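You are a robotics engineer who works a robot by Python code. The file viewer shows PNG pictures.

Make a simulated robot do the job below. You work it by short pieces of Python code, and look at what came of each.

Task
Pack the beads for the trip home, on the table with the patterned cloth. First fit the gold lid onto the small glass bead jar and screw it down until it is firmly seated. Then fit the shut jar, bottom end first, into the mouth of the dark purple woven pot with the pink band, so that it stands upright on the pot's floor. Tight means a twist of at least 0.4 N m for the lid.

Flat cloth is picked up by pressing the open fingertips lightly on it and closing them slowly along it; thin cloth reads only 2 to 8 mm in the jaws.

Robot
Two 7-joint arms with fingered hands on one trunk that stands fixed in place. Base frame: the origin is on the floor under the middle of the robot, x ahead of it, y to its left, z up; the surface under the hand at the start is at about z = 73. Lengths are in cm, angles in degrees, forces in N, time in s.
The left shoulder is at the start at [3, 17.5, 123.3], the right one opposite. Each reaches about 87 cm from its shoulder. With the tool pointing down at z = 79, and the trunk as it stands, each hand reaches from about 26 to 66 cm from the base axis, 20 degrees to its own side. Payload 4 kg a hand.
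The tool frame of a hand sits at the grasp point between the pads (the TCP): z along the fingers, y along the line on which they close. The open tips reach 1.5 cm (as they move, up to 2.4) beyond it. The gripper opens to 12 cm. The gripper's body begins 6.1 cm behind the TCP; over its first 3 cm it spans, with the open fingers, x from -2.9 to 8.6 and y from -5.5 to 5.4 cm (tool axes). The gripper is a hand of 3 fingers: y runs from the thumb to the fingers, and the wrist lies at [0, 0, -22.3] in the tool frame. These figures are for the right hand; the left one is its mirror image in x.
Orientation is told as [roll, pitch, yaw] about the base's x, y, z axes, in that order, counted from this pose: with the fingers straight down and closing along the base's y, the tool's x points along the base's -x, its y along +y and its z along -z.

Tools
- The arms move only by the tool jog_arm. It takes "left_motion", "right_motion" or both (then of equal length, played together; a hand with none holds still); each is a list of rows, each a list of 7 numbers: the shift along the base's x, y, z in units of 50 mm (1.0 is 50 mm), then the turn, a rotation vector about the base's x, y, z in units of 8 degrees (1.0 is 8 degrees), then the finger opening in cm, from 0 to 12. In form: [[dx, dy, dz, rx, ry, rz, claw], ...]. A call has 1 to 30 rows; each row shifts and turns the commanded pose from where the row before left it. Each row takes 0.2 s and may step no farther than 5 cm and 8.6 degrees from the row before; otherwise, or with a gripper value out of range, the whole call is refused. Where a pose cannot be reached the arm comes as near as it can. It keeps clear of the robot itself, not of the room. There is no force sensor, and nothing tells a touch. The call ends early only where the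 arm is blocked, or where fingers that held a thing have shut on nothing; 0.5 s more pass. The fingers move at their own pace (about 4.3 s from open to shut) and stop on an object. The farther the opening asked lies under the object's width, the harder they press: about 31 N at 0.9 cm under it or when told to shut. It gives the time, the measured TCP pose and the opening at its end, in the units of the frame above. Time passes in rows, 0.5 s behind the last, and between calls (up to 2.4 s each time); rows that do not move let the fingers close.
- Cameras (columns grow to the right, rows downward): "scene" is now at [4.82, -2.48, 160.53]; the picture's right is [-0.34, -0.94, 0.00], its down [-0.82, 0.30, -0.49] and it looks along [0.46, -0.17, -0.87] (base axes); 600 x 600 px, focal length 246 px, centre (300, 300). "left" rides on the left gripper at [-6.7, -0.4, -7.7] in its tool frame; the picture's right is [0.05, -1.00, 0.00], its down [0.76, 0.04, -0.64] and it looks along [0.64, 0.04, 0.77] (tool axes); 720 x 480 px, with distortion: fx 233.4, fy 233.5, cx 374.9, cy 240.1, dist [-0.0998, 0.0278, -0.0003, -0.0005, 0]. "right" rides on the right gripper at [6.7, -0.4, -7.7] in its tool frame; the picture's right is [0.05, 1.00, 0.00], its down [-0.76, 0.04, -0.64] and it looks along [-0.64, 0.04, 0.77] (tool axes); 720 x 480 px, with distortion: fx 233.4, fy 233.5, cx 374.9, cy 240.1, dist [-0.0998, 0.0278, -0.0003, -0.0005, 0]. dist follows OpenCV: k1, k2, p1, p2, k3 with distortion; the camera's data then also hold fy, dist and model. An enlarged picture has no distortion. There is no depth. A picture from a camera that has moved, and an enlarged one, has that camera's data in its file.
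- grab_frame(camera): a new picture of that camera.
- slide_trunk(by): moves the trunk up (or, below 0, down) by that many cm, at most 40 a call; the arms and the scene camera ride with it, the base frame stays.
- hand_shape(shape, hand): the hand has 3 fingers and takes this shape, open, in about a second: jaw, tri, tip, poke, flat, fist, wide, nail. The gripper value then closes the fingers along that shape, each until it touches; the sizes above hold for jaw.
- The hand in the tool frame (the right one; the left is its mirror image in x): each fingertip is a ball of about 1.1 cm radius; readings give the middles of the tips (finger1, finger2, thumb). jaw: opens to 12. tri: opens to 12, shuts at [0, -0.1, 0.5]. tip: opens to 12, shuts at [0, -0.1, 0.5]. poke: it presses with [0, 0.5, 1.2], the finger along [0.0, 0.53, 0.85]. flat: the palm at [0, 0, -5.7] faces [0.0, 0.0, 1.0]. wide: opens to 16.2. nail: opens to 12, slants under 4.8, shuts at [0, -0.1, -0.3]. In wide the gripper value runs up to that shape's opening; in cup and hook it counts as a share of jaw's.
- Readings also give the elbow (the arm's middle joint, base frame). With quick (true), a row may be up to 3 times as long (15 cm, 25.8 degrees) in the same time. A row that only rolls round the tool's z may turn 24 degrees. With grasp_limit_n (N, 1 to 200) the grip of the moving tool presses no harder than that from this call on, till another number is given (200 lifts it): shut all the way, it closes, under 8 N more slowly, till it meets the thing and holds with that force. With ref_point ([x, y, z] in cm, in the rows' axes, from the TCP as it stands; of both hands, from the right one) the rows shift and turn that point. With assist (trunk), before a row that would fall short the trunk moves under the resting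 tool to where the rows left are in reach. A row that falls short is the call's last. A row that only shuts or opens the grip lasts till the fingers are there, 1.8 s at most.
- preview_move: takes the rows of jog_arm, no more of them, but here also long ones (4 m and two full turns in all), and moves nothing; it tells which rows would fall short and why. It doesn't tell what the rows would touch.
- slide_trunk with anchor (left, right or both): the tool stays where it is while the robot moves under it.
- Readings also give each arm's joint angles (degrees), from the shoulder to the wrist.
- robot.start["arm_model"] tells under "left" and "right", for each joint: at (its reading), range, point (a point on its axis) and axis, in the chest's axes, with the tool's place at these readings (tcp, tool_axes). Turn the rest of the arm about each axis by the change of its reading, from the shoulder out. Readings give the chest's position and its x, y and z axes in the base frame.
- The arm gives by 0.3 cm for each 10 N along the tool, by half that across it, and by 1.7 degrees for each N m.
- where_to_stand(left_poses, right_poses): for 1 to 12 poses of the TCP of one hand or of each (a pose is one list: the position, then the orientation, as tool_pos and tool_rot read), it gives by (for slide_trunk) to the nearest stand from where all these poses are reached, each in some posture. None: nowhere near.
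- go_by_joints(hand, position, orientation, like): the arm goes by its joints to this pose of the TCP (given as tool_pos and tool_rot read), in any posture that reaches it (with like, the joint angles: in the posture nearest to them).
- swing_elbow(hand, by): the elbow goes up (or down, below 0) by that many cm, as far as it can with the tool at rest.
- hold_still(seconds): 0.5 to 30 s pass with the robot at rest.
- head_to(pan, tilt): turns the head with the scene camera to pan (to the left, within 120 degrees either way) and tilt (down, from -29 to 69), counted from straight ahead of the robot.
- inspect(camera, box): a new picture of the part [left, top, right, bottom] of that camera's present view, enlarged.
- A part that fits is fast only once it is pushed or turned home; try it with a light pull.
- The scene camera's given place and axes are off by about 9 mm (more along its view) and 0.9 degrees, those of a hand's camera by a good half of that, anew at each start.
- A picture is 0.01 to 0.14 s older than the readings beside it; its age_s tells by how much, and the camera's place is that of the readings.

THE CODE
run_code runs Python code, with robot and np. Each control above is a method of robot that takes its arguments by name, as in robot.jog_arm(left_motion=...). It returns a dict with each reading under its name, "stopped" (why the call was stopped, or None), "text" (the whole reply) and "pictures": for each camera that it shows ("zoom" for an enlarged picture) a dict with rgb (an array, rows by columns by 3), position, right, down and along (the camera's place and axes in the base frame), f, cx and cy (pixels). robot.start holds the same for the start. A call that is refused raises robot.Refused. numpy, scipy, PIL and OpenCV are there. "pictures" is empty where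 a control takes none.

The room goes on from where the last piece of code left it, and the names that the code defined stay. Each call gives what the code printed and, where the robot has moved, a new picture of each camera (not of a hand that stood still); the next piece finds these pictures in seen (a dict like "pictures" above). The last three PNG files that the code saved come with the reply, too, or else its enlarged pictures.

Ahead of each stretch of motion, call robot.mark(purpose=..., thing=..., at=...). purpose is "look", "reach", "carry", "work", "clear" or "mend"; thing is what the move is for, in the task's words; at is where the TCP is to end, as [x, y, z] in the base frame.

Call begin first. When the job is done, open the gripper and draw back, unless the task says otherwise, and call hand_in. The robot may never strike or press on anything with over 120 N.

Request:
begin()

```text
The code runs in /workdir/runs/start0.
clock: 0.0
left_tool_pos: [51.27, 16.53, 118.65]
left_tool_rot: [0.0, 0.0, 0.1]
left_gripper_width: 11.97
left_shape: jaw
left_fingertips: [[-1.54, 7.11, 0.43], [1.51, 7.03, 0.51], [-0.04, -7.21, 0.33]]
left_joint angles: [-8.7, 30.0, -0.9, 87.2, -21.2, 67.1, 107.0]
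left_elbow: [22.49, 24.2, 149.53]
right_tool_pos: [45.7, -25.37, 117.34]
right_tool_rot: [0.1, -0.1, 0.0]
right_gripper_width: 11.99
right_shape: jaw
right_fingertips: [[1.55, 7.02, 0.47], [-1.45, 7.04, 0.53], [-0.04, -7.16, 0.37]]
right_joint angles: [0.0, 19.1, -3.2, 101.0, -21.9, 60.7, -82.1]
right_elbow: [17.28, -28.44, 151.64]
trunk travel left (down, up): [-29.5, 24.5]
chest position: [0.0, -0.2, 123.34]
chest axes: [[1.0, 0.0004, -0.0004], [-0.0004, 1.0, 0.0], [0.0004, 0.0, 1.0]]
head pan, tilt: [-20.2, 60.7]
at 0 s; pictures: scene, right, left
```

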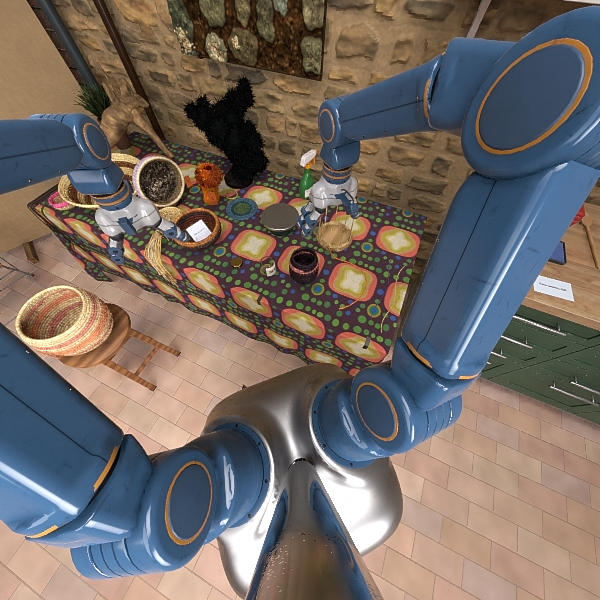

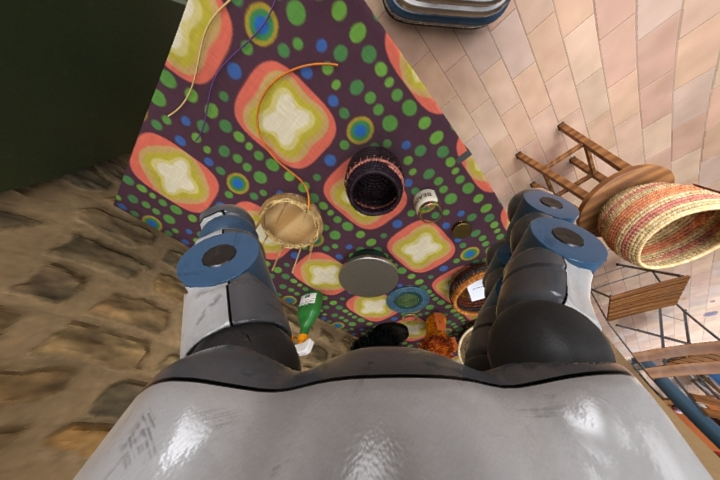

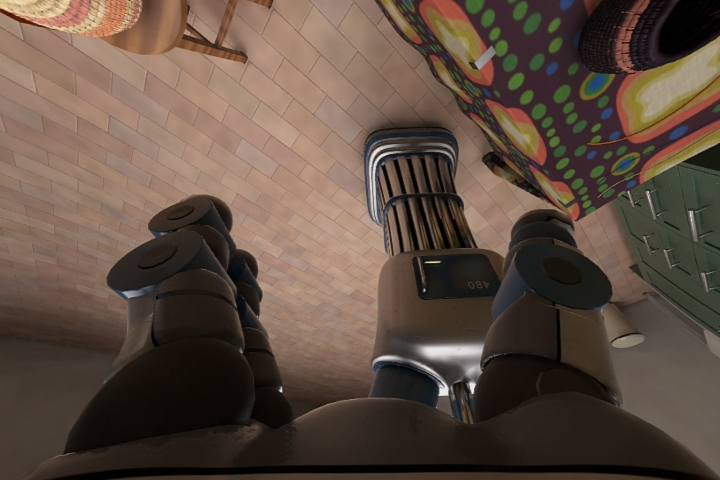

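```python
print(robot.start.keys())
for k,v in robot.start['pictures'].items():
    print(k,{a:b for a,b in v.items() if a!='rgb'})
print(robot.start['arm_model'])
from PIL import Image
z=robot.inspect(camera='scene',box=[215,215,345,315])
zs=z['pictures']['zoom'];print({a:b for a,b in zs.items() if a!='rgb'}, zs['rgb'].shape)
Image.fromarray(zs['rgb']).save('z1.png')
z=robot.inspect(camera='right',box=[330,130,490,260])
zr=z['pictures']['zoom'];print({a:b for a,b in zr.items() if a!='rgb'}, zr['rgb'].shape)
Image.fromarray(zr['rgb']).save('z2.png')
```

```text
dict_keys(['stopped', 'text', 'clock', 'left_tool_pos', 'left_tool_rot', 'left_gripper_width', 'left_shape', 'left_fingertips', 'left_joint angles', 'left_elbow', 'right_tool_pos', 'right_tool_rot', 'right_gripper_width', 'right_shape', 'right_fingertips', 'right_joint angles', 'right_elbow', 'trunk travel left (down, up)', 'chest position', 'chest axes', 'head pan, tilt', 'pictures', 'arm_model'])
scene {'position': array([  4.82,  -2.48, 160.53]), 'right': array([-3.447e-01, -9.387e-01,  1.000e-04]), 'down': array([-0.8191,  0.3007, -0.4885]), 'along': array([ 0.4585, -0.1685, -0.8726]), 'f': 245.6, 'cx': 300.0, 'cy': 300.0, 'age_s': 0.047}
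right {'position': array([ 38.95, -25.9 , 124.86]), 'right': array([-5.480e-02,  9.985e-01,  2.000e-04]), 'down': array([0.7655, 0.0419, 0.642 ]), 'along': array([ 0.6411,  0.0354, -0.7667]), 'f': 233.4, 'cx': 374.9, 'cy': 240.1, 'fy': 233.5, 'dist': array([-0.0998,  0.0278, -0.0003, -0.0005,  0.    ]), 'model': 'radial', 'age_s': 0.047}
left {'position': array([ 57.89,  16.16, 126.21]), 'right': array([-5.240e-02, -9.986e-01,  5.000e-04]), 'down': array([-0.7644,  0.0405,  0.6435]), 'along': array([-0.6426,  0.0332, -0.7655]), 'f': 233.4, 'cx': 374.9, 'cy': 240.1, 'fy': 233.5, 'dist': array([-0.0998,  0.0278, -0.0003, -0.0005,  0.    ]), 'model': 'radial', 'age_s': 0.04}
{'left': {'at': [-8.67, 30.0, -0.87, 87.2, -21.16, 67.11, 106.99], 'range': [[-129.0, 129.0], [-84.0, 118.0], [-147.0, 147.0], [2.0, 147.0], [-164.0, 164.0], [-115.0, 115.0], [-172.0, 172.0]], 'point': [[2.96, 12.01, -15.01], [2.95, 17.5, 0.02], [7.88, 19.76, 8.4], [22.48, 24.02, 26.41], [32.77, 22.24, 25.69], [51.19, 16.63, 17.59], [51.2, 16.63, 10.59]], 'axis': [[-0.0004, 0.3429, 0.9394], [0.1509, 0.9286, -0.3389], [-0.494, -0.2261, -0.8396], [0.1379, 0.933, -0.3324], [-0.8816, 0.2686, 0.3881], [0.2915, 0.9566, 0.0003], [-0.001, 0.0, 1.0]], 'slides': [False, False, False, False, False, False, False], 'tcp': [51.21, 16.63, -4.67], 'tool_axes': [[-1.0, -0.0007, -0.001], [-0.0007, 1.0, 0.0001], [0.001, 0.0, -1.0]]}, 'right': {'at': [-0.02, 19.12, -3.19, 101.01, -21.9, 60.68, -82.05], 'range': [[-129.0, 129.0], [-84.0, 118.0], [-147.0, 147.0], [2.0, 147.0], [-164.0, 164.0], [-115.0, 115.0], [-172.0, 172.0]], 'point': [[2.96, -12.01, -15.01], [2.95, -17.5, 0.02], [6.22, -20.73, 8.88], [17.24, -28.06, 28.39], [27.53, -27.98, 26.49], [45.57, -25.45, 16.27], [45.58, -25.45, 9.27]], 'axis': [[0.0004, 0.3429, -0.9394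], [-0.0004, 0.9394, 0.3429], [0.3271, -0.3239, 0.8877], [0.0521, 0.9442, 0.3253], [0.8637, 0.1209, -0.4893], [-0.1386, 0.9903, 0.0], [0.0005, 0.0, -1.0]], 'slides': [False, False, False, False, False, False, False], 'tcp': [45.58, -25.45, -5.99], 'tool_axes': [[-1.0, -0.0004, -0.0005], [-0.0004, 1.0, 0.0], [0.0005, 0.0, -1.0]]}}
{'position': array([  4.82,  -2.48, 160.53]), 'right': array([-3.447e-01, -9.387e-01,  1.000e-04]), 'down': array([-0.8191,  0.3007, -0.4885]), 'along': array([ 0.4585, -0.1685, -0.8726]), 'f': 1133.7, 'cx': 392.3, 'cy': 461.5, 'age_s': 0.047} (600, 600, 3)
{'position': array([ 38.95, -25.9 , 124.86]), 'right': array([-5.480e-02,  9.985e-01,  2.000e-04]), 'down': array([0.7655, 0.0419, 0.642 ]), 'along': array([ 0.6411,  0.0354, -0.7667]), 'f': 830.4, 'cx': 227.3, 'cy': 409.2, 'age_s': 0.047} (482, 720, 3)
at 0 s; pictures: z1.png, z2.png
```

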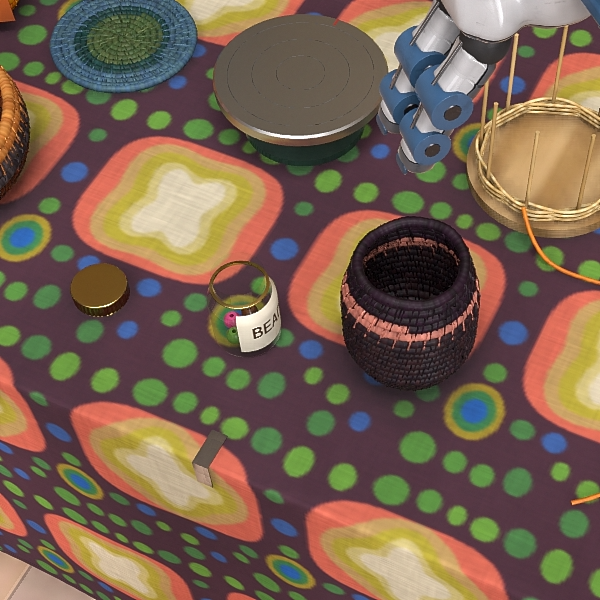

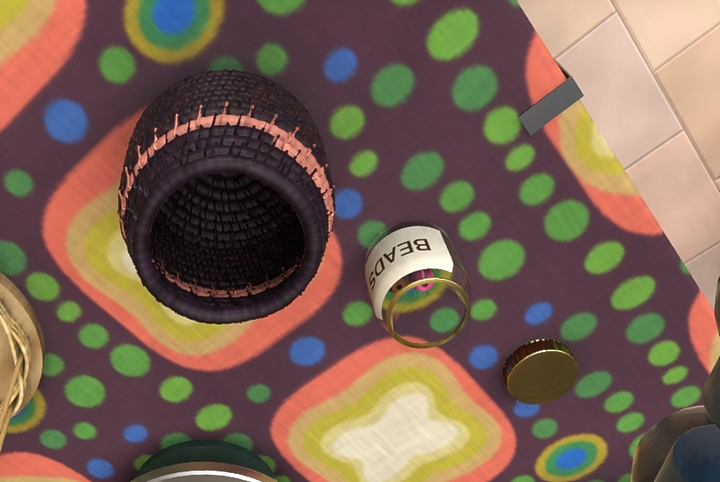

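```python
import cv2
def ray(c,u,v):
    if 'dist' in c and c.get('dist') is not None:
        K=np.array([[c['f'],0,c['cx']],[0,c.get('fy',c['f']),c['cy']],[0,0,1]])
        x,y=cv2.undistortPointsIter(np.array([[[u,v]]],float),K,np.array(c['dist']),None,None,(3,100,1e-9))[0,0]
    else:
        x=(u-c['cx'])/c['f'];y=(v-c['cy'])/c.get('fy',c['f'])
    d=c['along']+x*c['right']+y*c['down'];return np.array(c['position']),d/np.linalg.norm(d)
def onz(c,u,v,z):
    o,d=ray(c,u,v);return o+d*(z-o[2])/d[2]
def tri(*rs):
    A=np.zeros((3,3));b=np.zeros(3)
    for o,d in rs:
        M=np.eye(3)-np.outer(d,d);A+=M;b+=M@o
    p=np.linalg.solve(A,b)
    return p,[np.linalg.norm(np.cross(p-o,d)) for o,d in rs]
def proj(c,P):
    P=np.atleast_2d(P)-c['position']
    x=P@c['right']/(P@c['along']);y=P@c['down']/(P@c['along'])
    if 'dist' in c and c.get('dist') is not None:
        k1,k2,p1,p2,k3=c['dist'];r2=x*x+y*y;s=1+k1*r2+k2*r2*r2
        x,y=x*s+2*p1*x*y+p2*(r2+2*x*x),y*s+p1*(r2+2*y*y)+2*p2*x*y
    return np.stack([c['cx']+c['f']*x,c['cy']+c.get('fy',c['f'])*y],1)
def zoom(cam,box,name):
    c=robot.inspect(camera=cam,box=box)['pictures']['zoom'];Image.fromarray(c['rgb']).save(name);return c
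s1=zoom('scene',[225,245,285,290],'a.png')
r1=zoom('right',[405,180,480,245],'b.png')
r2=zoom('right',[335,140,415,220],'c.png')
for c in (s1,r1,r2):print(c['rgb'].shape,c['f'],c['cx'],c['cy'])
```

```text
(600, 600, 3) 2456.3 750.0 625.0
(482, 720, 3) 1687.4 -139.3 446.0
(482, 720, 3) 1371.1 359.1 600.1
at 0 s; pictures: a.png, b.png, c.png
```

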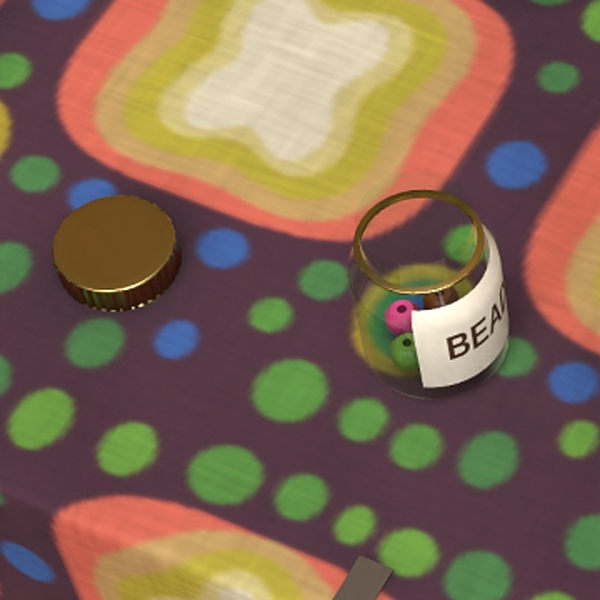

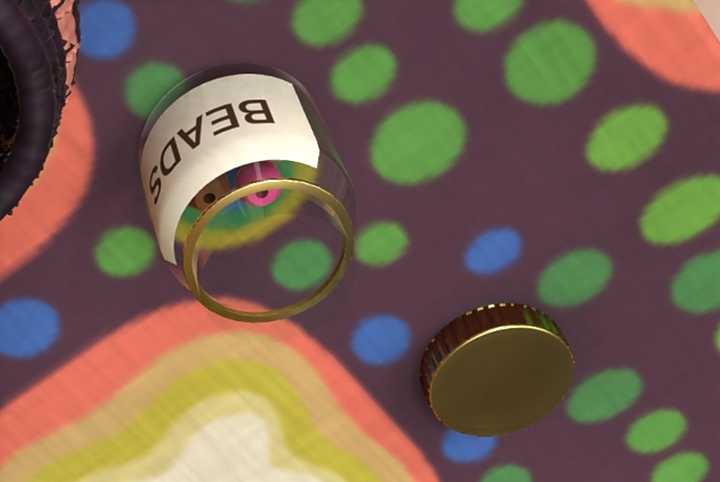

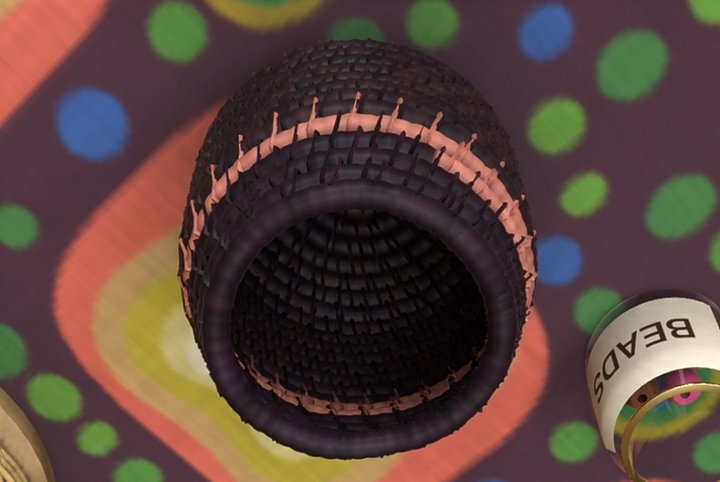

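```python
np.set_printoptions(precision=2,suppress=True)
pairs=[((223,247),(381,339)),((176,339),(493,251)),((270,314),(381,243)),((290,390),(418,142)),((516,164),(27,327)),((363,419),(364,73)),((95,343),(574,277)),((128,448),(627,137)),((225,474),(549,62))]
for a,b in pairs: print(tri(ray(s1,*a),ray(r1,*b)))
print('jar top',tri(ray(s1,420,241),ray(r1,268,250)))
print('lid top',tri(ray(s1,114,243),ray(r1,501,381)))
print('pot top',tri(ray(zs,411,263),ray(r2,360,319)))
s2=zoom('scene',[280,243,330,293],'a.png')
s3=zoom('scene',[150,150,450,400],'b.png')
```

```text
(array([76.12, -4.02, 73.5 ]), [np.float64(0.45112871794418136), np.float64(0.45112871794418646)])
(array([72.02, -0.9 , 73.41]), [np.float64(0.4487868532548081), np.float64(0.4487868532548294)])
(array([71.87, -5.07, 73.46]), [np.float64(0.45326540245901403), np.float64(0.4532654024590012)])
(array([67.62, -4.88, 73.58]), [np.float64(0.4423202204121259), np.float64(0.4423202204121367)])
(array([ 75.88, -17.56,  73.93]), [np.float64(0.3745842214090183), np.float64(0.3745842214089957)])
(array([65.05, -7.41, 73.68]), [np.float64(0.43209661350144657), np.float64(0.43209661350142436)])
(array([73.04,  2.45, 73.36]), [np.float64(0.4665197526036415), np.float64(0.4665197526036412)])
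(array([67.08,  2.31, 73.55]), [np.float64(0.47158257968111705), np.float64(0.4715825796811097)])
(array([64.46, -1.24, 73.49]), [np.float64(0.4721453349450409), np.float64(0.4721453349450142)])
jar top (array([ 67.61, -11.51,  80.88]), [np.float64(0.42190150083521977), np.float64(0.4219015008352331)])
lid top (array([76.89,  0.43, 74.8 ]), [np.float64(0.4550731753484001), np.float64(0.4550731753483993)])
pot top (array([ 59.39, -24.52,  87.81]), [np.float64(0.48053728271298485), np.float64(0.4805372827129974)])
at 0 s; pictures: a.png, b.png
```

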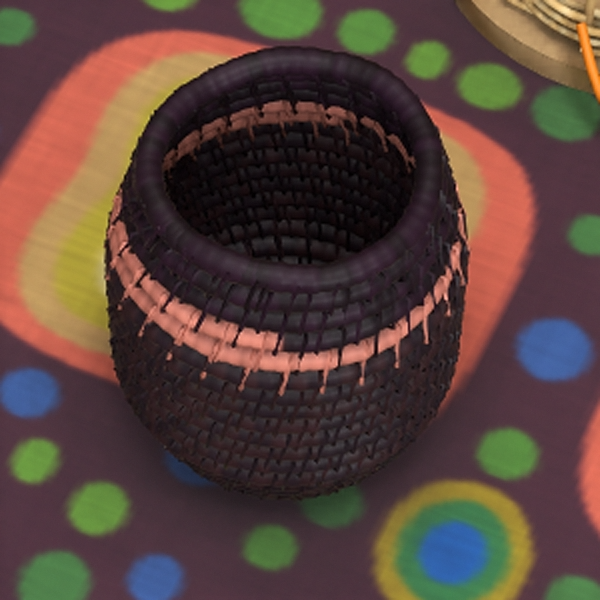

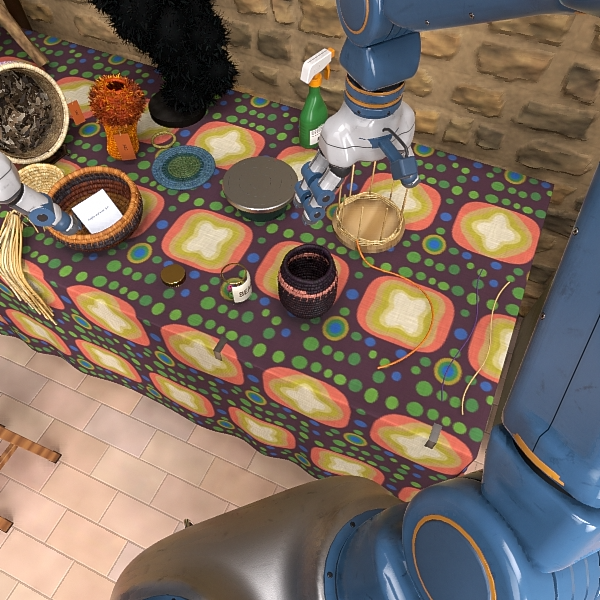

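```python
from scipy.spatial.transform import Rotation as Rot
from scipy.optimize import least_squares
X0,X1,Y0,Y1,RES=25,100,-60,30,0.08
def ortho(c,z=73.3,X0=X0,X1=X1,Y0=Y0,Y1=Y1,res=RES):
    xs=np.arange(X1,X0,-res);ys=np.arange(Y1,Y0,-res)
    Y,X=np.meshgrid(ys,xs);P=np.stack([X.ravel(),Y.ravel(),np.full(X.size,z)],1)
    uv=proj(c,P);bad=((P-c['position'])@c['along'])<0.5;uv[bad]=-10
    uv=np.clip(uv,-1e4,1e4).reshape(*X.shape,2).astype(np.float32)
    return cv2.remap(c['rgb'],uv[...,0],uv[...,1],cv2.INTER_LINEAR)
sA=zoom('scene',[190,190,400,370],'t.png')
rA=zoom('right',[220,10,520,300],'t.png')
lA=zoom('left',[400,0,720,230],'t.png')
for n,c in (('a',sA),('b',rA),('c',lA)): Image.fromarray(ortho(c)).save(n+'.png')
```

```text
at 0 s; pictures: a.png, b.png, c.png
```

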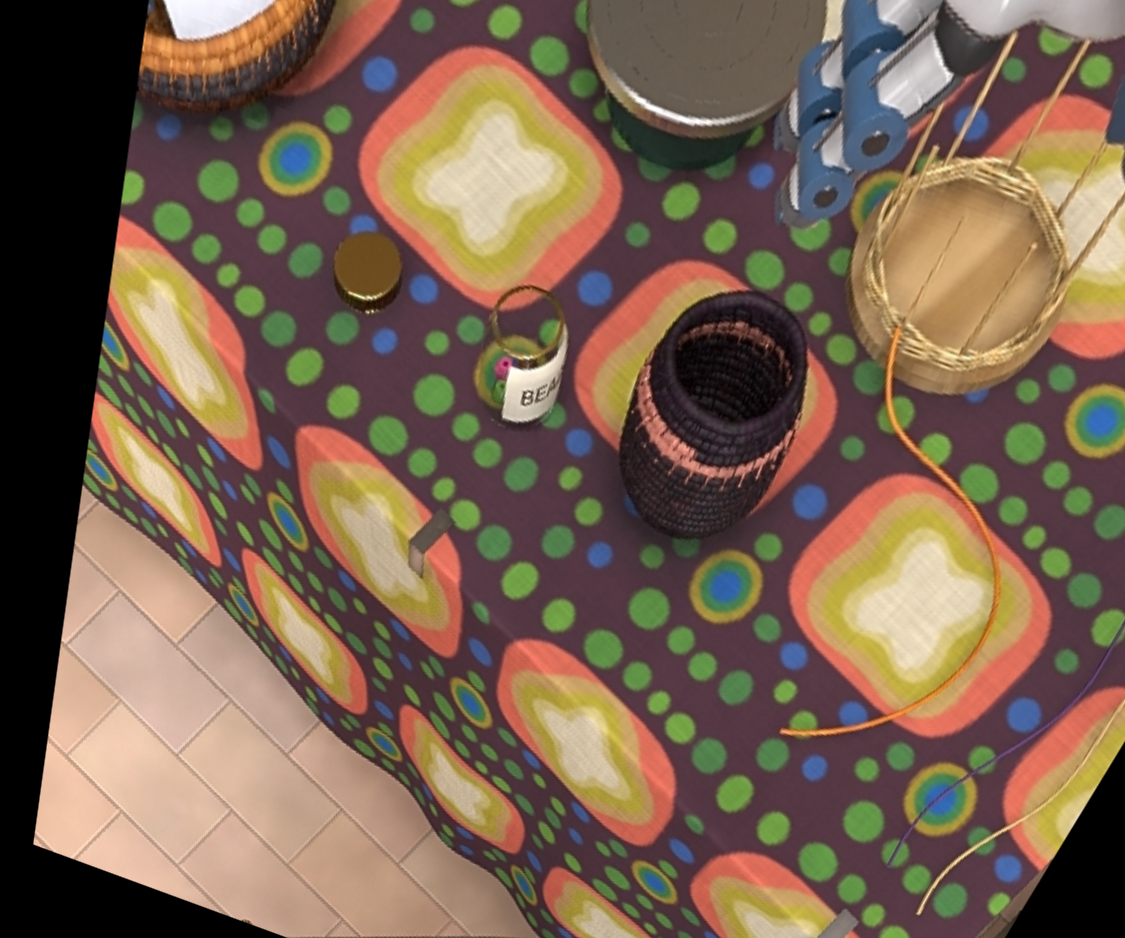

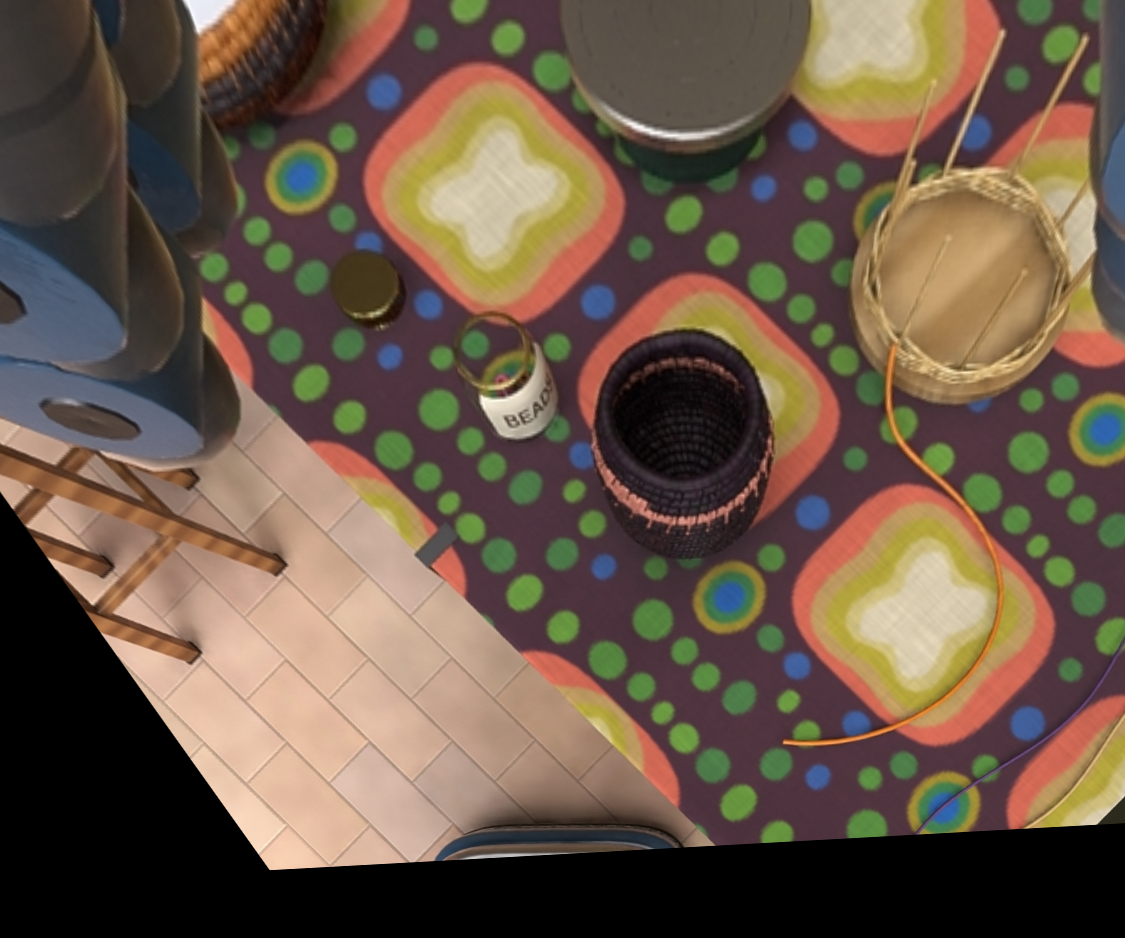

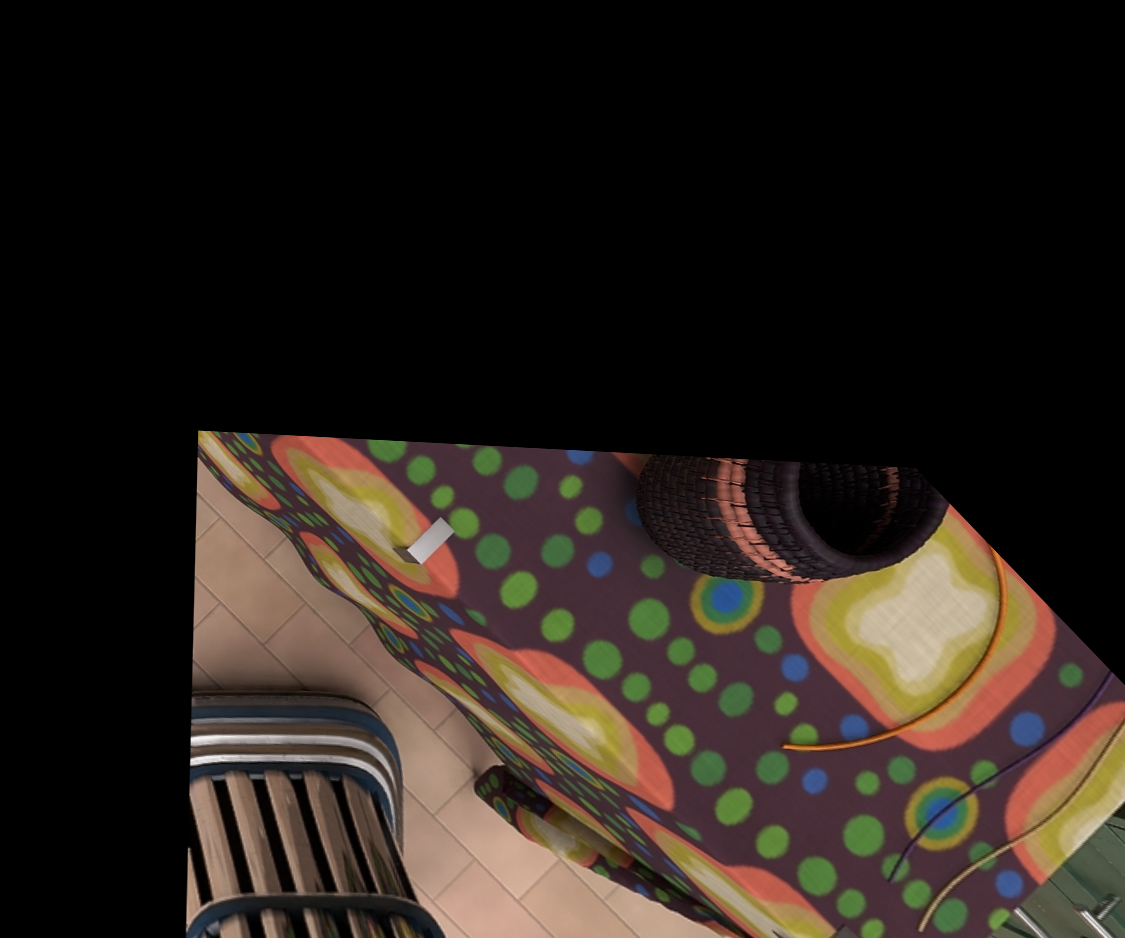

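```python
CAL={'scene':np.zeros(6),'left':np.zeros(6),'right':np.zeros(6)}
ZT=73.3
def fix(c,p):
    R=np.stack([c['right'],c['down'],c['along']],1);U,_,V=np.linalg.svd(R);R=U@V
    o=dict(c);o['position']=c['position']+R@p[:3];R2=R@Rot.from_rotvec(np.radians(p[3:6])).as_matrix()
    o['right'],o['down'],o['along']=R2.T;return o
def dots(c,cam,res=0.06):
    cf=fix(c,CAL[cam]);im=cv2.GaussianBlur(ortho(cf,ZT,res=res),(0,0),1.2).astype(float)
    r,g,b=im[...,0],im[...,1],im[...,2];s=r+g+b+10
    m=(((g-r)/s>0.045)).astype(np.uint8)
    n,lab,st,ce=cv2.connectedComponentsWithStats(m)
    out=[]
    for i in range(1,n):
        a=st[i,4]*res*res
        if not 1.8<a<11: continue
        x0,y0,w,h=st[i,:4]
        cs,_=cv2.findContours((lab[y0:y0+h,x0:x0+w]==i).astype(np.uint8),cv2.RETR_EXTERNAL,cv2.CHAIN_APPROX_NONE)
        p=cs[0][:,0,:]+[x0,y0];rr=np.linalg.norm(p-ce[i],axis=1)
        if rr.std()/rr.mean()>0.065: continue
        P=np.array([X1-ce[i,1]*res,Y1-ce[i,0]*res,ZT])
        if (P[0]-55)*0.72-(P[1]+4.2)*0.694<1.5: continue
        out.append((P,proj(cf,P)[0],a))
    return out
MAP=[];VIEWS=[]
def addview(c,cam,tol=1.0,key=None,shift=(0,0)):
    ds=dots(c,cam);obs=[]
    if MAP and ds:
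        M=np.array([m[:2] for m in MAP]);D=np.array([d[0][:2] for d in ds])+shift
        for it in range(3):
            dd=np.linalg.norm(D[:,None]-M[None],axis=2);j=dd.argmin(1);ok=dd.min(1)<tol
            if ok.sum()>=2: D=D+np.median(M[j[ok]]-D[ok],0)
    for k,(P,uv,a) in enumerate(ds):
        if VIEWS:
            dd=np.linalg.norm(M-D[k],axis=1);j=dd.argmin()
            if dd[j]<tol:
                if abs(a/MAP[j][2]-1)<0.25: obs.append((j,uv))
                continue
            P=np.r_[D[k],ZT]
        MAP.append([P[0],P[1],a]);obs.append((len(MAP)-1,uv))
    VIEWS.append(dict(c={k:v for k,v in c.items() if k!='rgb'},cam=cam,idx=np.array([o[0] for o in obs],int),uv=np.array([o[1] for o in obs]).reshape(-1,2),e=np.zeros(6)))
    print(cam,len(ds),len(obs),len(MAP));return len(VIEWS)-1
def ground(c,uv,z):
    if c.get('dist') is not None:
        K=np.array([[c['f'],0,c['cx']],[0,c['fy'],c['cy']],[0,0,1]])
        xy=cv2.undistortPointsIter(uv[:,None].astype(float),K,np.array(c['dist']),None,None,(3,50,1e-10))[:,0]
    else: xy=(uv-[c['cx'],c['cy']])/c['f']
    d=c['along']+xy[:,:1]*c['right']+xy[:,1:]*c['down']
    return c['position']+d*((z-c['position'][2])/d[:,2:])
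def BA():
    global ZT
    cams=['scene','left','right'];sig={'scene':[.5,.5,.8,.55,.55,.55],'left':[.3,.3,.45,.3,.3,.3],'right':[.3,.3,.45,.3,.3,.3]}
    def f(x,ret=False):
        z=x[18];S=np.zeros((len(MAP),2));N=np.zeros(len(MAP));G=[];W=[]
        for i,v in enumerate(VIEWS):
            k=cams.index(v['cam']);c=fix(v['c'],x[6*k:6*k+6]+x[19+6*i:25+6*i])
            g=ground(c,v['uv'],z);d=np.linalg.norm(g-c['position'],axis=1);g=g[:,:2]
            if 'w' not in v: v['w']=1/(0.025**2+(0.25*d*d/(c['position'][2]-z)/c['f'])**2)
            w=v['w'];G.append(g);W.append(w);np.add.at(S,v['idx'],g*w[:,None]);np.add.at(N,v['idx'],w)
        Mn=S/np.maximum(N,1e-9)[:,None]
        rs=[(g-Mn[v['idx']]) for g,v in zip(G,VIEWS)]
        if ret: return Mn,rs
        r=np.concatenate([(a*np.sqrt(w)[:,None]).ravel() for a,w in zip(rs,W)]);r=r/(1+(r/2)**2)**0.35
        pr=[x[6*k:6*k+6]/sig[cm] for k,cm in enumerate(cams)]+[[(z-73)/0.5]]+[x[19:]/np.tile([.04,.04,.04,.06,.06,.06],len(VIEWS))]
        return np.concatenate([r]+pr)
    x0=np.concatenate([CAL[c] for c in cams]+[[ZT]]+[v['e'] for v in VIEWS])
    s=least_squares(f,x0);x=s.x;sd=np.sqrt(np.diag(np.linalg.inv(s.jac.T@s.jac)))
    for k,c in enumerate(cams): CAL[c]=x[6*k:6*k+6];print(c,CAL[c],sd[6*k:6*k+6])
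    ZT=x[18];print('ZT',ZT,sd[18]);Mn,rs=f(x,True)
    for i,v in enumerate(VIEWS): v['e']=x[19+6*i:25+6*i];print(i,v['cam'],len(rs[i]),'med',np.median(np.abs(rs[i])).round(3),v['e'])
    for m,p in zip(MAP,Mn): m[0],m[1]=p
addview(rA,'right');addview(lA,'left');addview(sA,'scene',shift=(-1,-0.3));BA()
```

```text
right 73 73 73
left 30 30 79
scene 80 80 87
scene [-0.35  0.68 -0.6  -0.02  0.36 -0.03] [0.27 0.26 0.45 0.14 0.15 0.18]
left [ 0.16 -0.21  0.59 -0.07  0.34 -0.23] [0.25 0.24 0.29 0.15 0.16 0.17]
right [-0.06  0.36 -0.25  0.17  0.11  0.43] [0.24 0.23 0.26 0.14 0.15 0.17]
ZT 73.17570583631377 0.35077515191552106
0 right 73 med 0.003 [-0.    0.01 -0.    0.01  0.    0.02]
1 left 30 med 0.003 [ 0.   -0.    0.   -0.    0.01 -0.01]
2 scene 80 med 0.002 [-0.  0. -0. -0.  0. -0.]
at 0 s; pictures: none, as the robot has not moved
```

```python
def F(c,cam,vi=None): return fix(c,CAL[cam]+(VIEWS[vi]['e'] if vi is not None else 0))
def circ(cx,cy,z,r,n=120,ax=None):
    t=np.linspace(0,2*np.pi,n,endpoint=False);P=np.stack([r*np.cos(t),r*np.sin(t),0*t],1)
    if ax is not None: P=Rot.align_vectors([ax],[[0,0,1]])[0].apply(P)
    return P+[cx,cy,z]
def overlay(c,curves,name,sc=2,crop=None):
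    im=cv2.resize(c['rgb'],None,fx=sc,fy=sc,interpolation=cv2.INTER_CUBIC)
    cols=[(0,255,255),(255,0,255),(255,255,0),(0,255,0),(255,255,255),(255,60,0)]
    for i,P in enumerate(curves):
        for u,v in proj(c,P):
            if abs(u)<1e4 and abs(v)<1e4: cv2.circle(im,(int(round((u+.5)*sc-.5)),int(round((v+.5)*sc-.5))),1,cols[i%6],-1)
    if name: Image.fromarray(im).save(name)
    return im
def fitc(obs,x0):
    def f(x):
        return np.concatenate([np.linalg.norm(ground(c,np.array(uv,float),x[2])[:,:2]-x[:2],axis=1)-x[3] for c,uv in obs])
    s=least_squares(f,x0);print(s.x,np.abs(s.fun).max().round(3));return s.x
S1,R1,S2,R2=F(s1,'scene'),F(r1,'right'),F(s2,'scene'),F(r2,'right')
jar=fitc([(S1,[(354,245),(486,237),(425,190),(415,294)]),(R1,[(183,260),(354,240),(280,178),(255,322)])],[67,-11,80,2.6])
lid=fitc([(S1,[(53,250),(176,238),(120,195),(108,292)]),(R1,[(429,392),(574,368),(515,325),(485,437)])],[77,0,75,2.6])
poti=fitc([(S2,[(163,170),(415,165),(290,266),(292,79)]),(R2,[(232,318),(488,318),(360,209),(360,431)])],[60,-24,87,3.8])
poto=fitc([(S2,[(137,170),(442,168),(290,47)]),(R2,[(200,318),(523,318),(360,459)])],[60,-24,87,4.8])
cv=[circ(*jar),circ(jar[0],jar[1],ZT,3.2),circ(*lid),circ(lid[0],lid[1],ZT,lid[3]),circ(*poti),circ(poti[0],poti[1],ZT,4)]
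overlay(S1,cv,'a.png');overlay(R1,cv,'b.png');overlay(R2,cv,'c.png');
```

```text
[ 67.63 -11.39  80.55   2.68] 0.109
[76.67  0.5  74.83  2.67] 0.114
[ 59.97 -24.63  86.59   3.93] 0.179
[ 59.7  -24.57  87.16   4.92] 0.092
at 0 s; pictures: a.png, b.png, c.png
```

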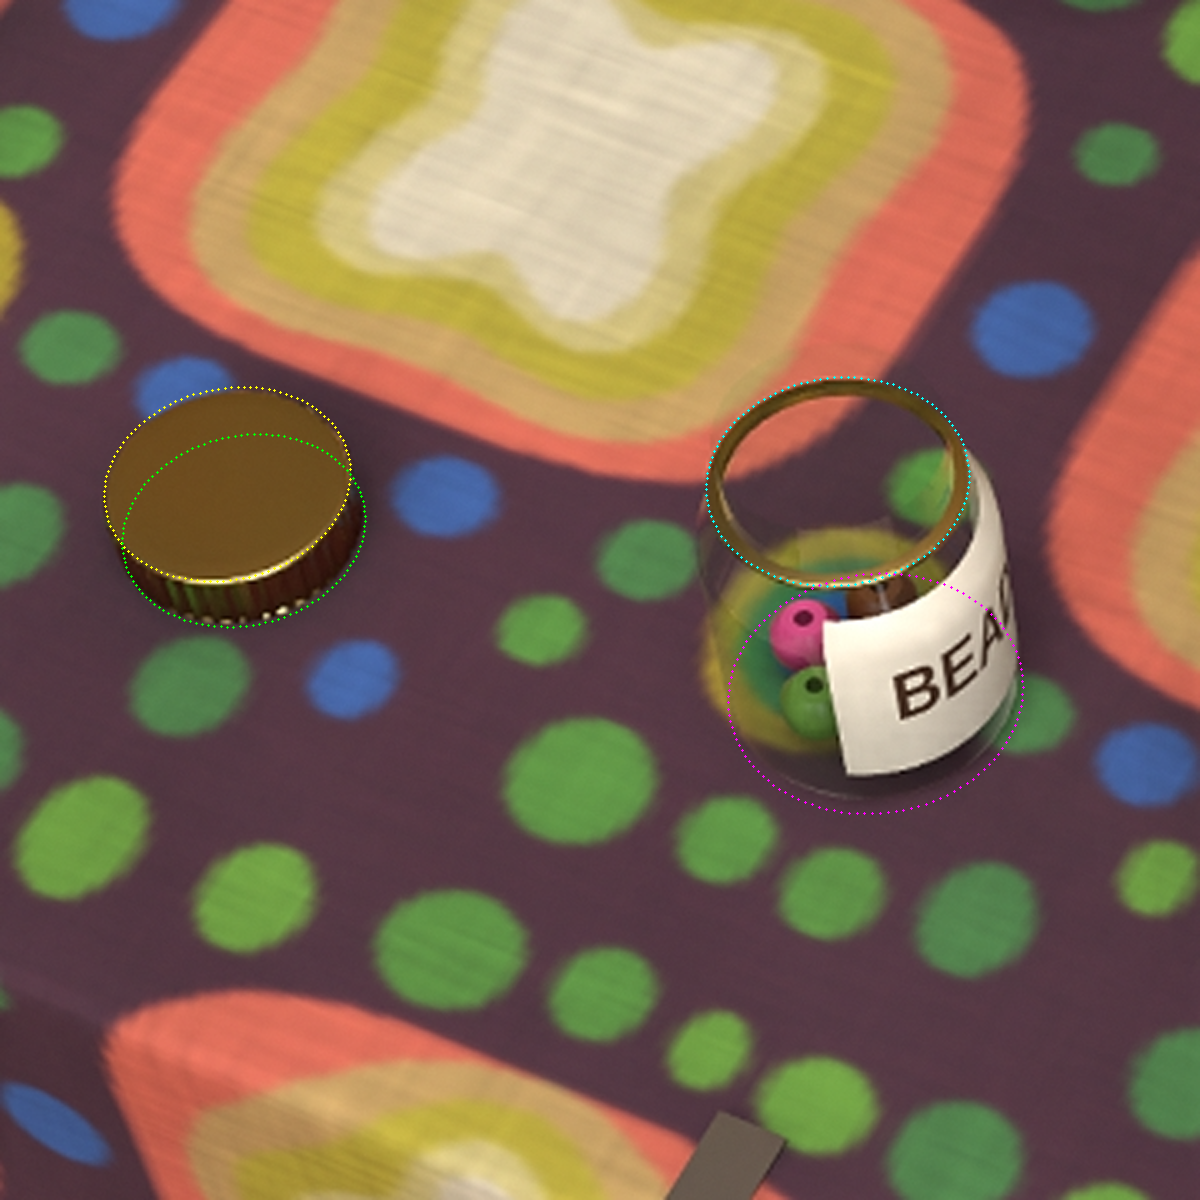

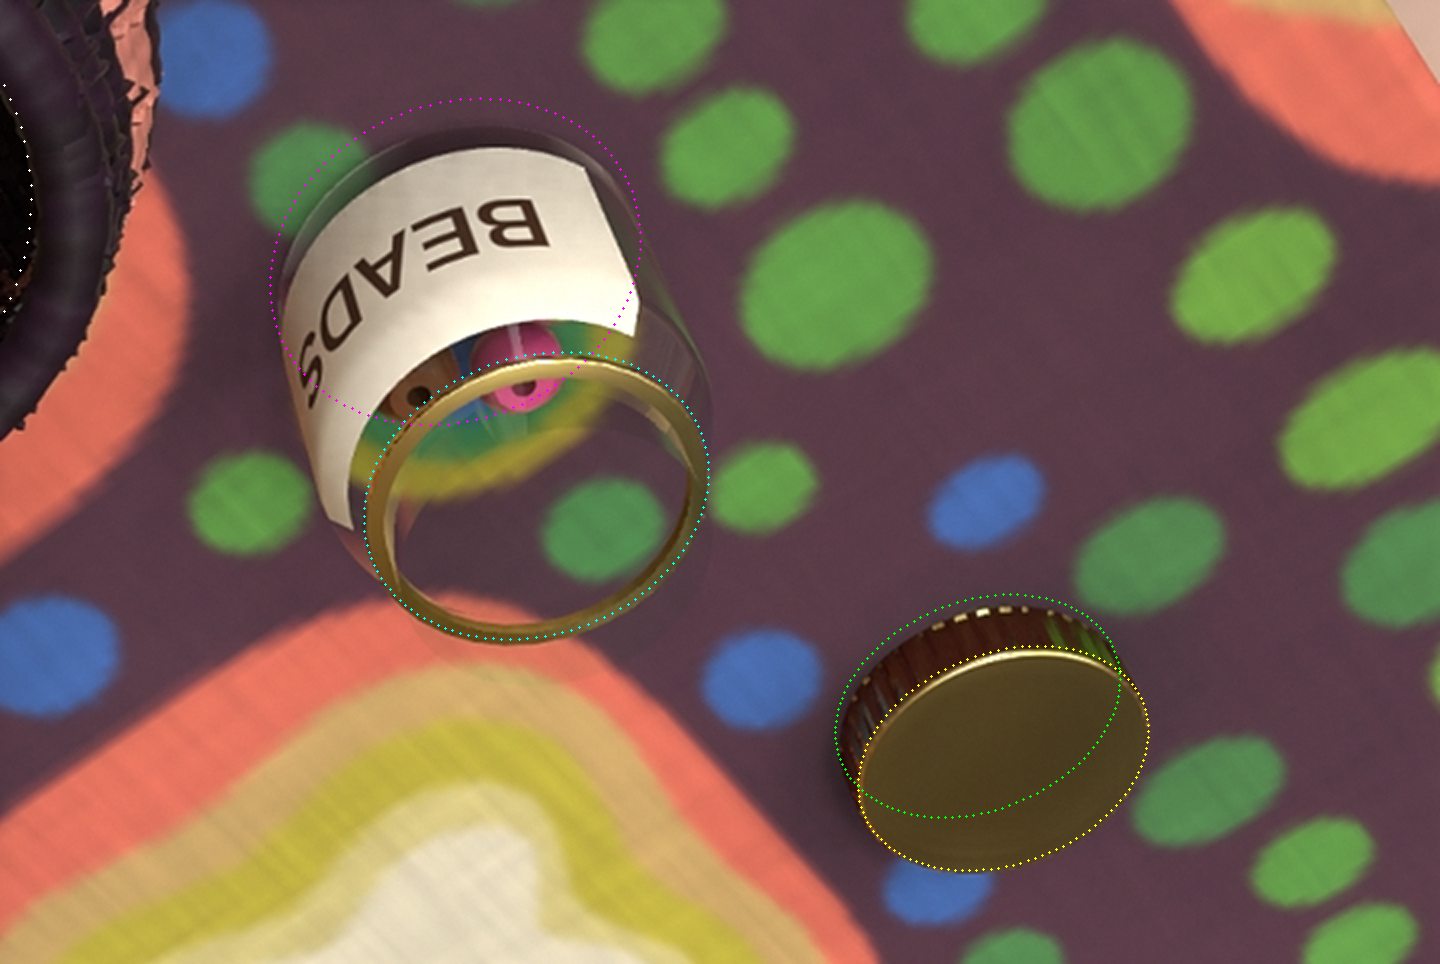

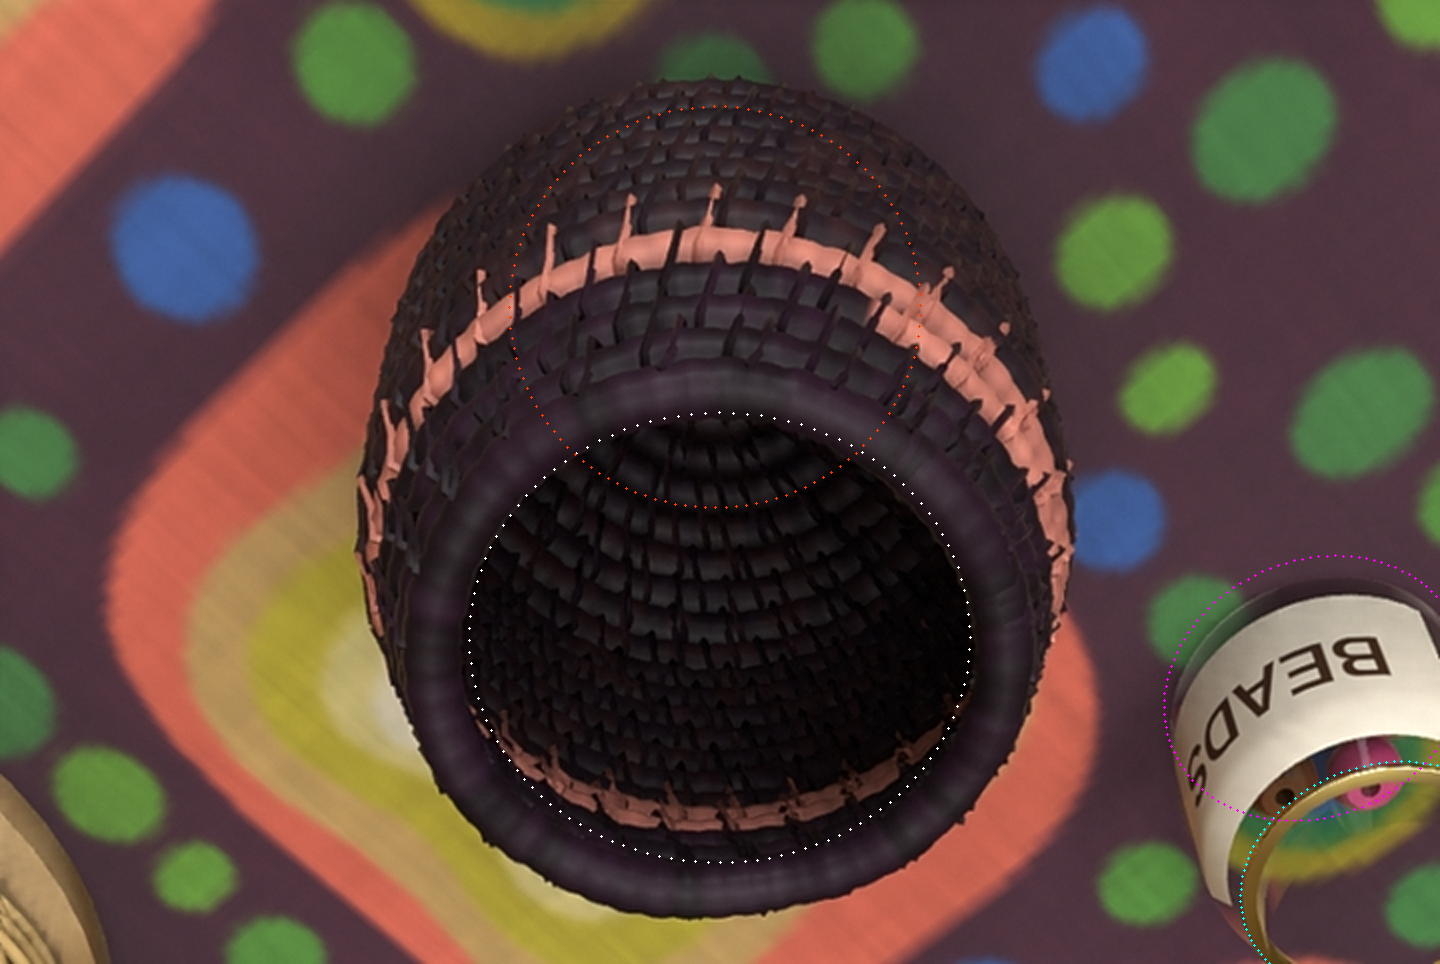

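```python
zoom('scene',[285,160,375,250],'a.png');zoom('scene',[85,170,195,280],'b.png')
AM=robot.start['arm_model']
def FK(h,q,full=False):
    m=AM[h];R=np.eye(3);t=np.zeros(3);pts=[]
    for i in range(7):
        a=np.array(m['axis'][i]);a/=np.linalg.norm(a);p=np.array(m['point'][i]);pts.append(R@p+t)
        Ri=Rot.from_rotvec(a*np.radians(q[i]-m['at'][i])).as_matrix()
        t=t+R@(p-Ri@p);R=R@Ri
    T=np.array(m['tool_axes']).T
    return (R@np.array(m['tcp'])+t,R@T,np.array(pts)) if full else (R@np.array(m['tcp'])+t,R@T)
for e in (2,10,20,25,30,40,50):
    q=list(AM['right']['at']);q[3]=e;p=FK('right',q,True)[2];print(e,np.linalg.norm(p[5]-p[1]))
print(robot.where_to_stand(right_poses=[[67.6,-11.4,82.5,0,0,0]])['text'])
print(robot.where_to_stand(left_poses=[[76.7,0.5,75.5,0,0,0]])['text'])
for t in (20,25,30,35): print(t,robot.where_to_stand(left_poses=[[76.2,0.6,75.5,0,-t,-13]])['text'])
```

```text
2 64.11044584927333
10 64.37897731702508
20 64.27425996710758
25 64.03855849921176
30 63.68115170963063
40 62.60418842818005
50 61.051608533968334
by: None
by: None
20 by: None
25 by: None
30 by: None
35 by: None
at 0 s; pictures: scene, a.png, b.png
```

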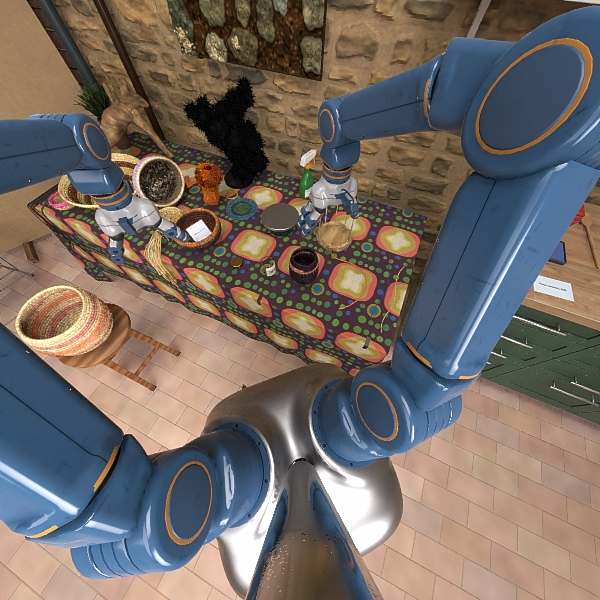

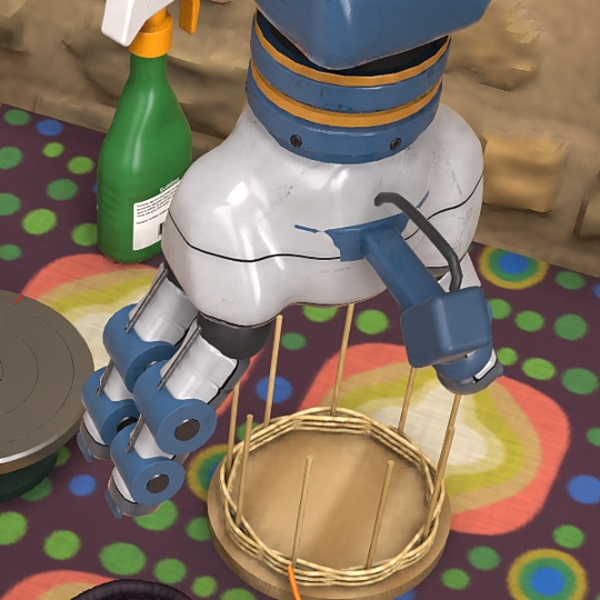

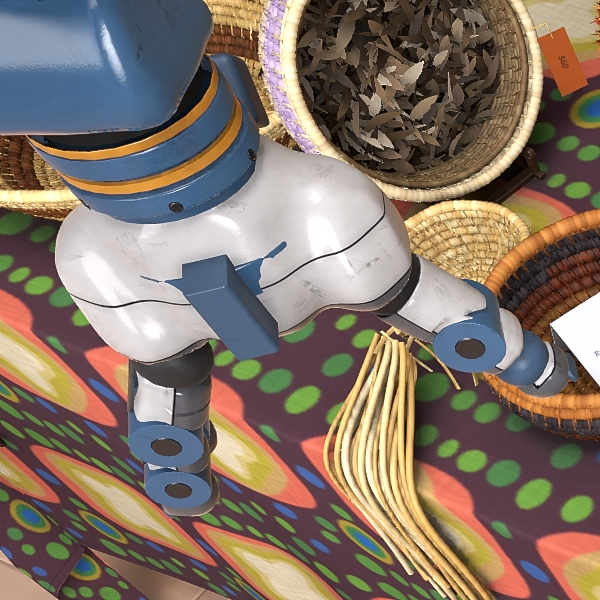

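```python
for t in (36,38,40,42,45,50,60,-40): print('L',t,robot.where_to_stand(left_poses=[[76.2,0.6,75.5,0,-t,-13]])['text'])
for x in (60,62,63,64,65,66,67): print('R',x,robot.where_to_stand(right_poses=[[x,-11.4,82.5,0,0,0]])['text'])
def toolR(rpy): return Rot.from_euler('xyz',rpy,degrees=True).as_matrix()@np.diag([-1,1,-1])
def rpyof(R): return Rot.from_matrix(R@np.diag([-1,1,-1])).as_euler('xyz',degrees=True)
ST=robot.start
def row(p0,R0,p1,R1,g): return list(np.r_[(np.array(p1)-p0)/5,np.degrees(Rot.from_matrix(R1@R0.T).as_rotvec())/8,g])
for t in (30,35,40):
    print(t,robot.preview_move(left_motion=[row(ST['left_tool_pos'],toolR(ST['left_tool_rot']),[76.2,0.6,123.3-22.3*np.cos(np.radians(t))],toolR([0,-t,-13]),12)])['text'])
```

```text
L 36 by: None
L 38 by: None
L 40 by: None
L 42 by: None
L 45 by: -20.0
L 50 by: -20.0
L 60 by: -20.0
L -40 by: None
R 60 by: -20.0
R 62 by: -20.0
R 63 by: -20.0
R 64 by: None
R 65 by: None
R 66 by: None
R 67 by: None
30 every row is in reach
left fingertips at the last pose, as now bent (base frame): [[79.3, 7.3, 104.2], [76.8, 7.9, 102.7], [74.7, -6.3, 103.7]]
35 every row is in reach
left fingertips at the last pose, as now bent (base frame): [[79.3, 7.3, 105.4], [76.9, 7.8, 103.7], [74.7, -6.4, 104.7]]
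40 every row is in reach
left fingertips at the last pose, as now bent (base frame): [[79.2, 7.3, 106.7], [77.0, 7.8, 104.8], [74.8, -6.4, 105.9]]
at 0 s; pictures: scene
```

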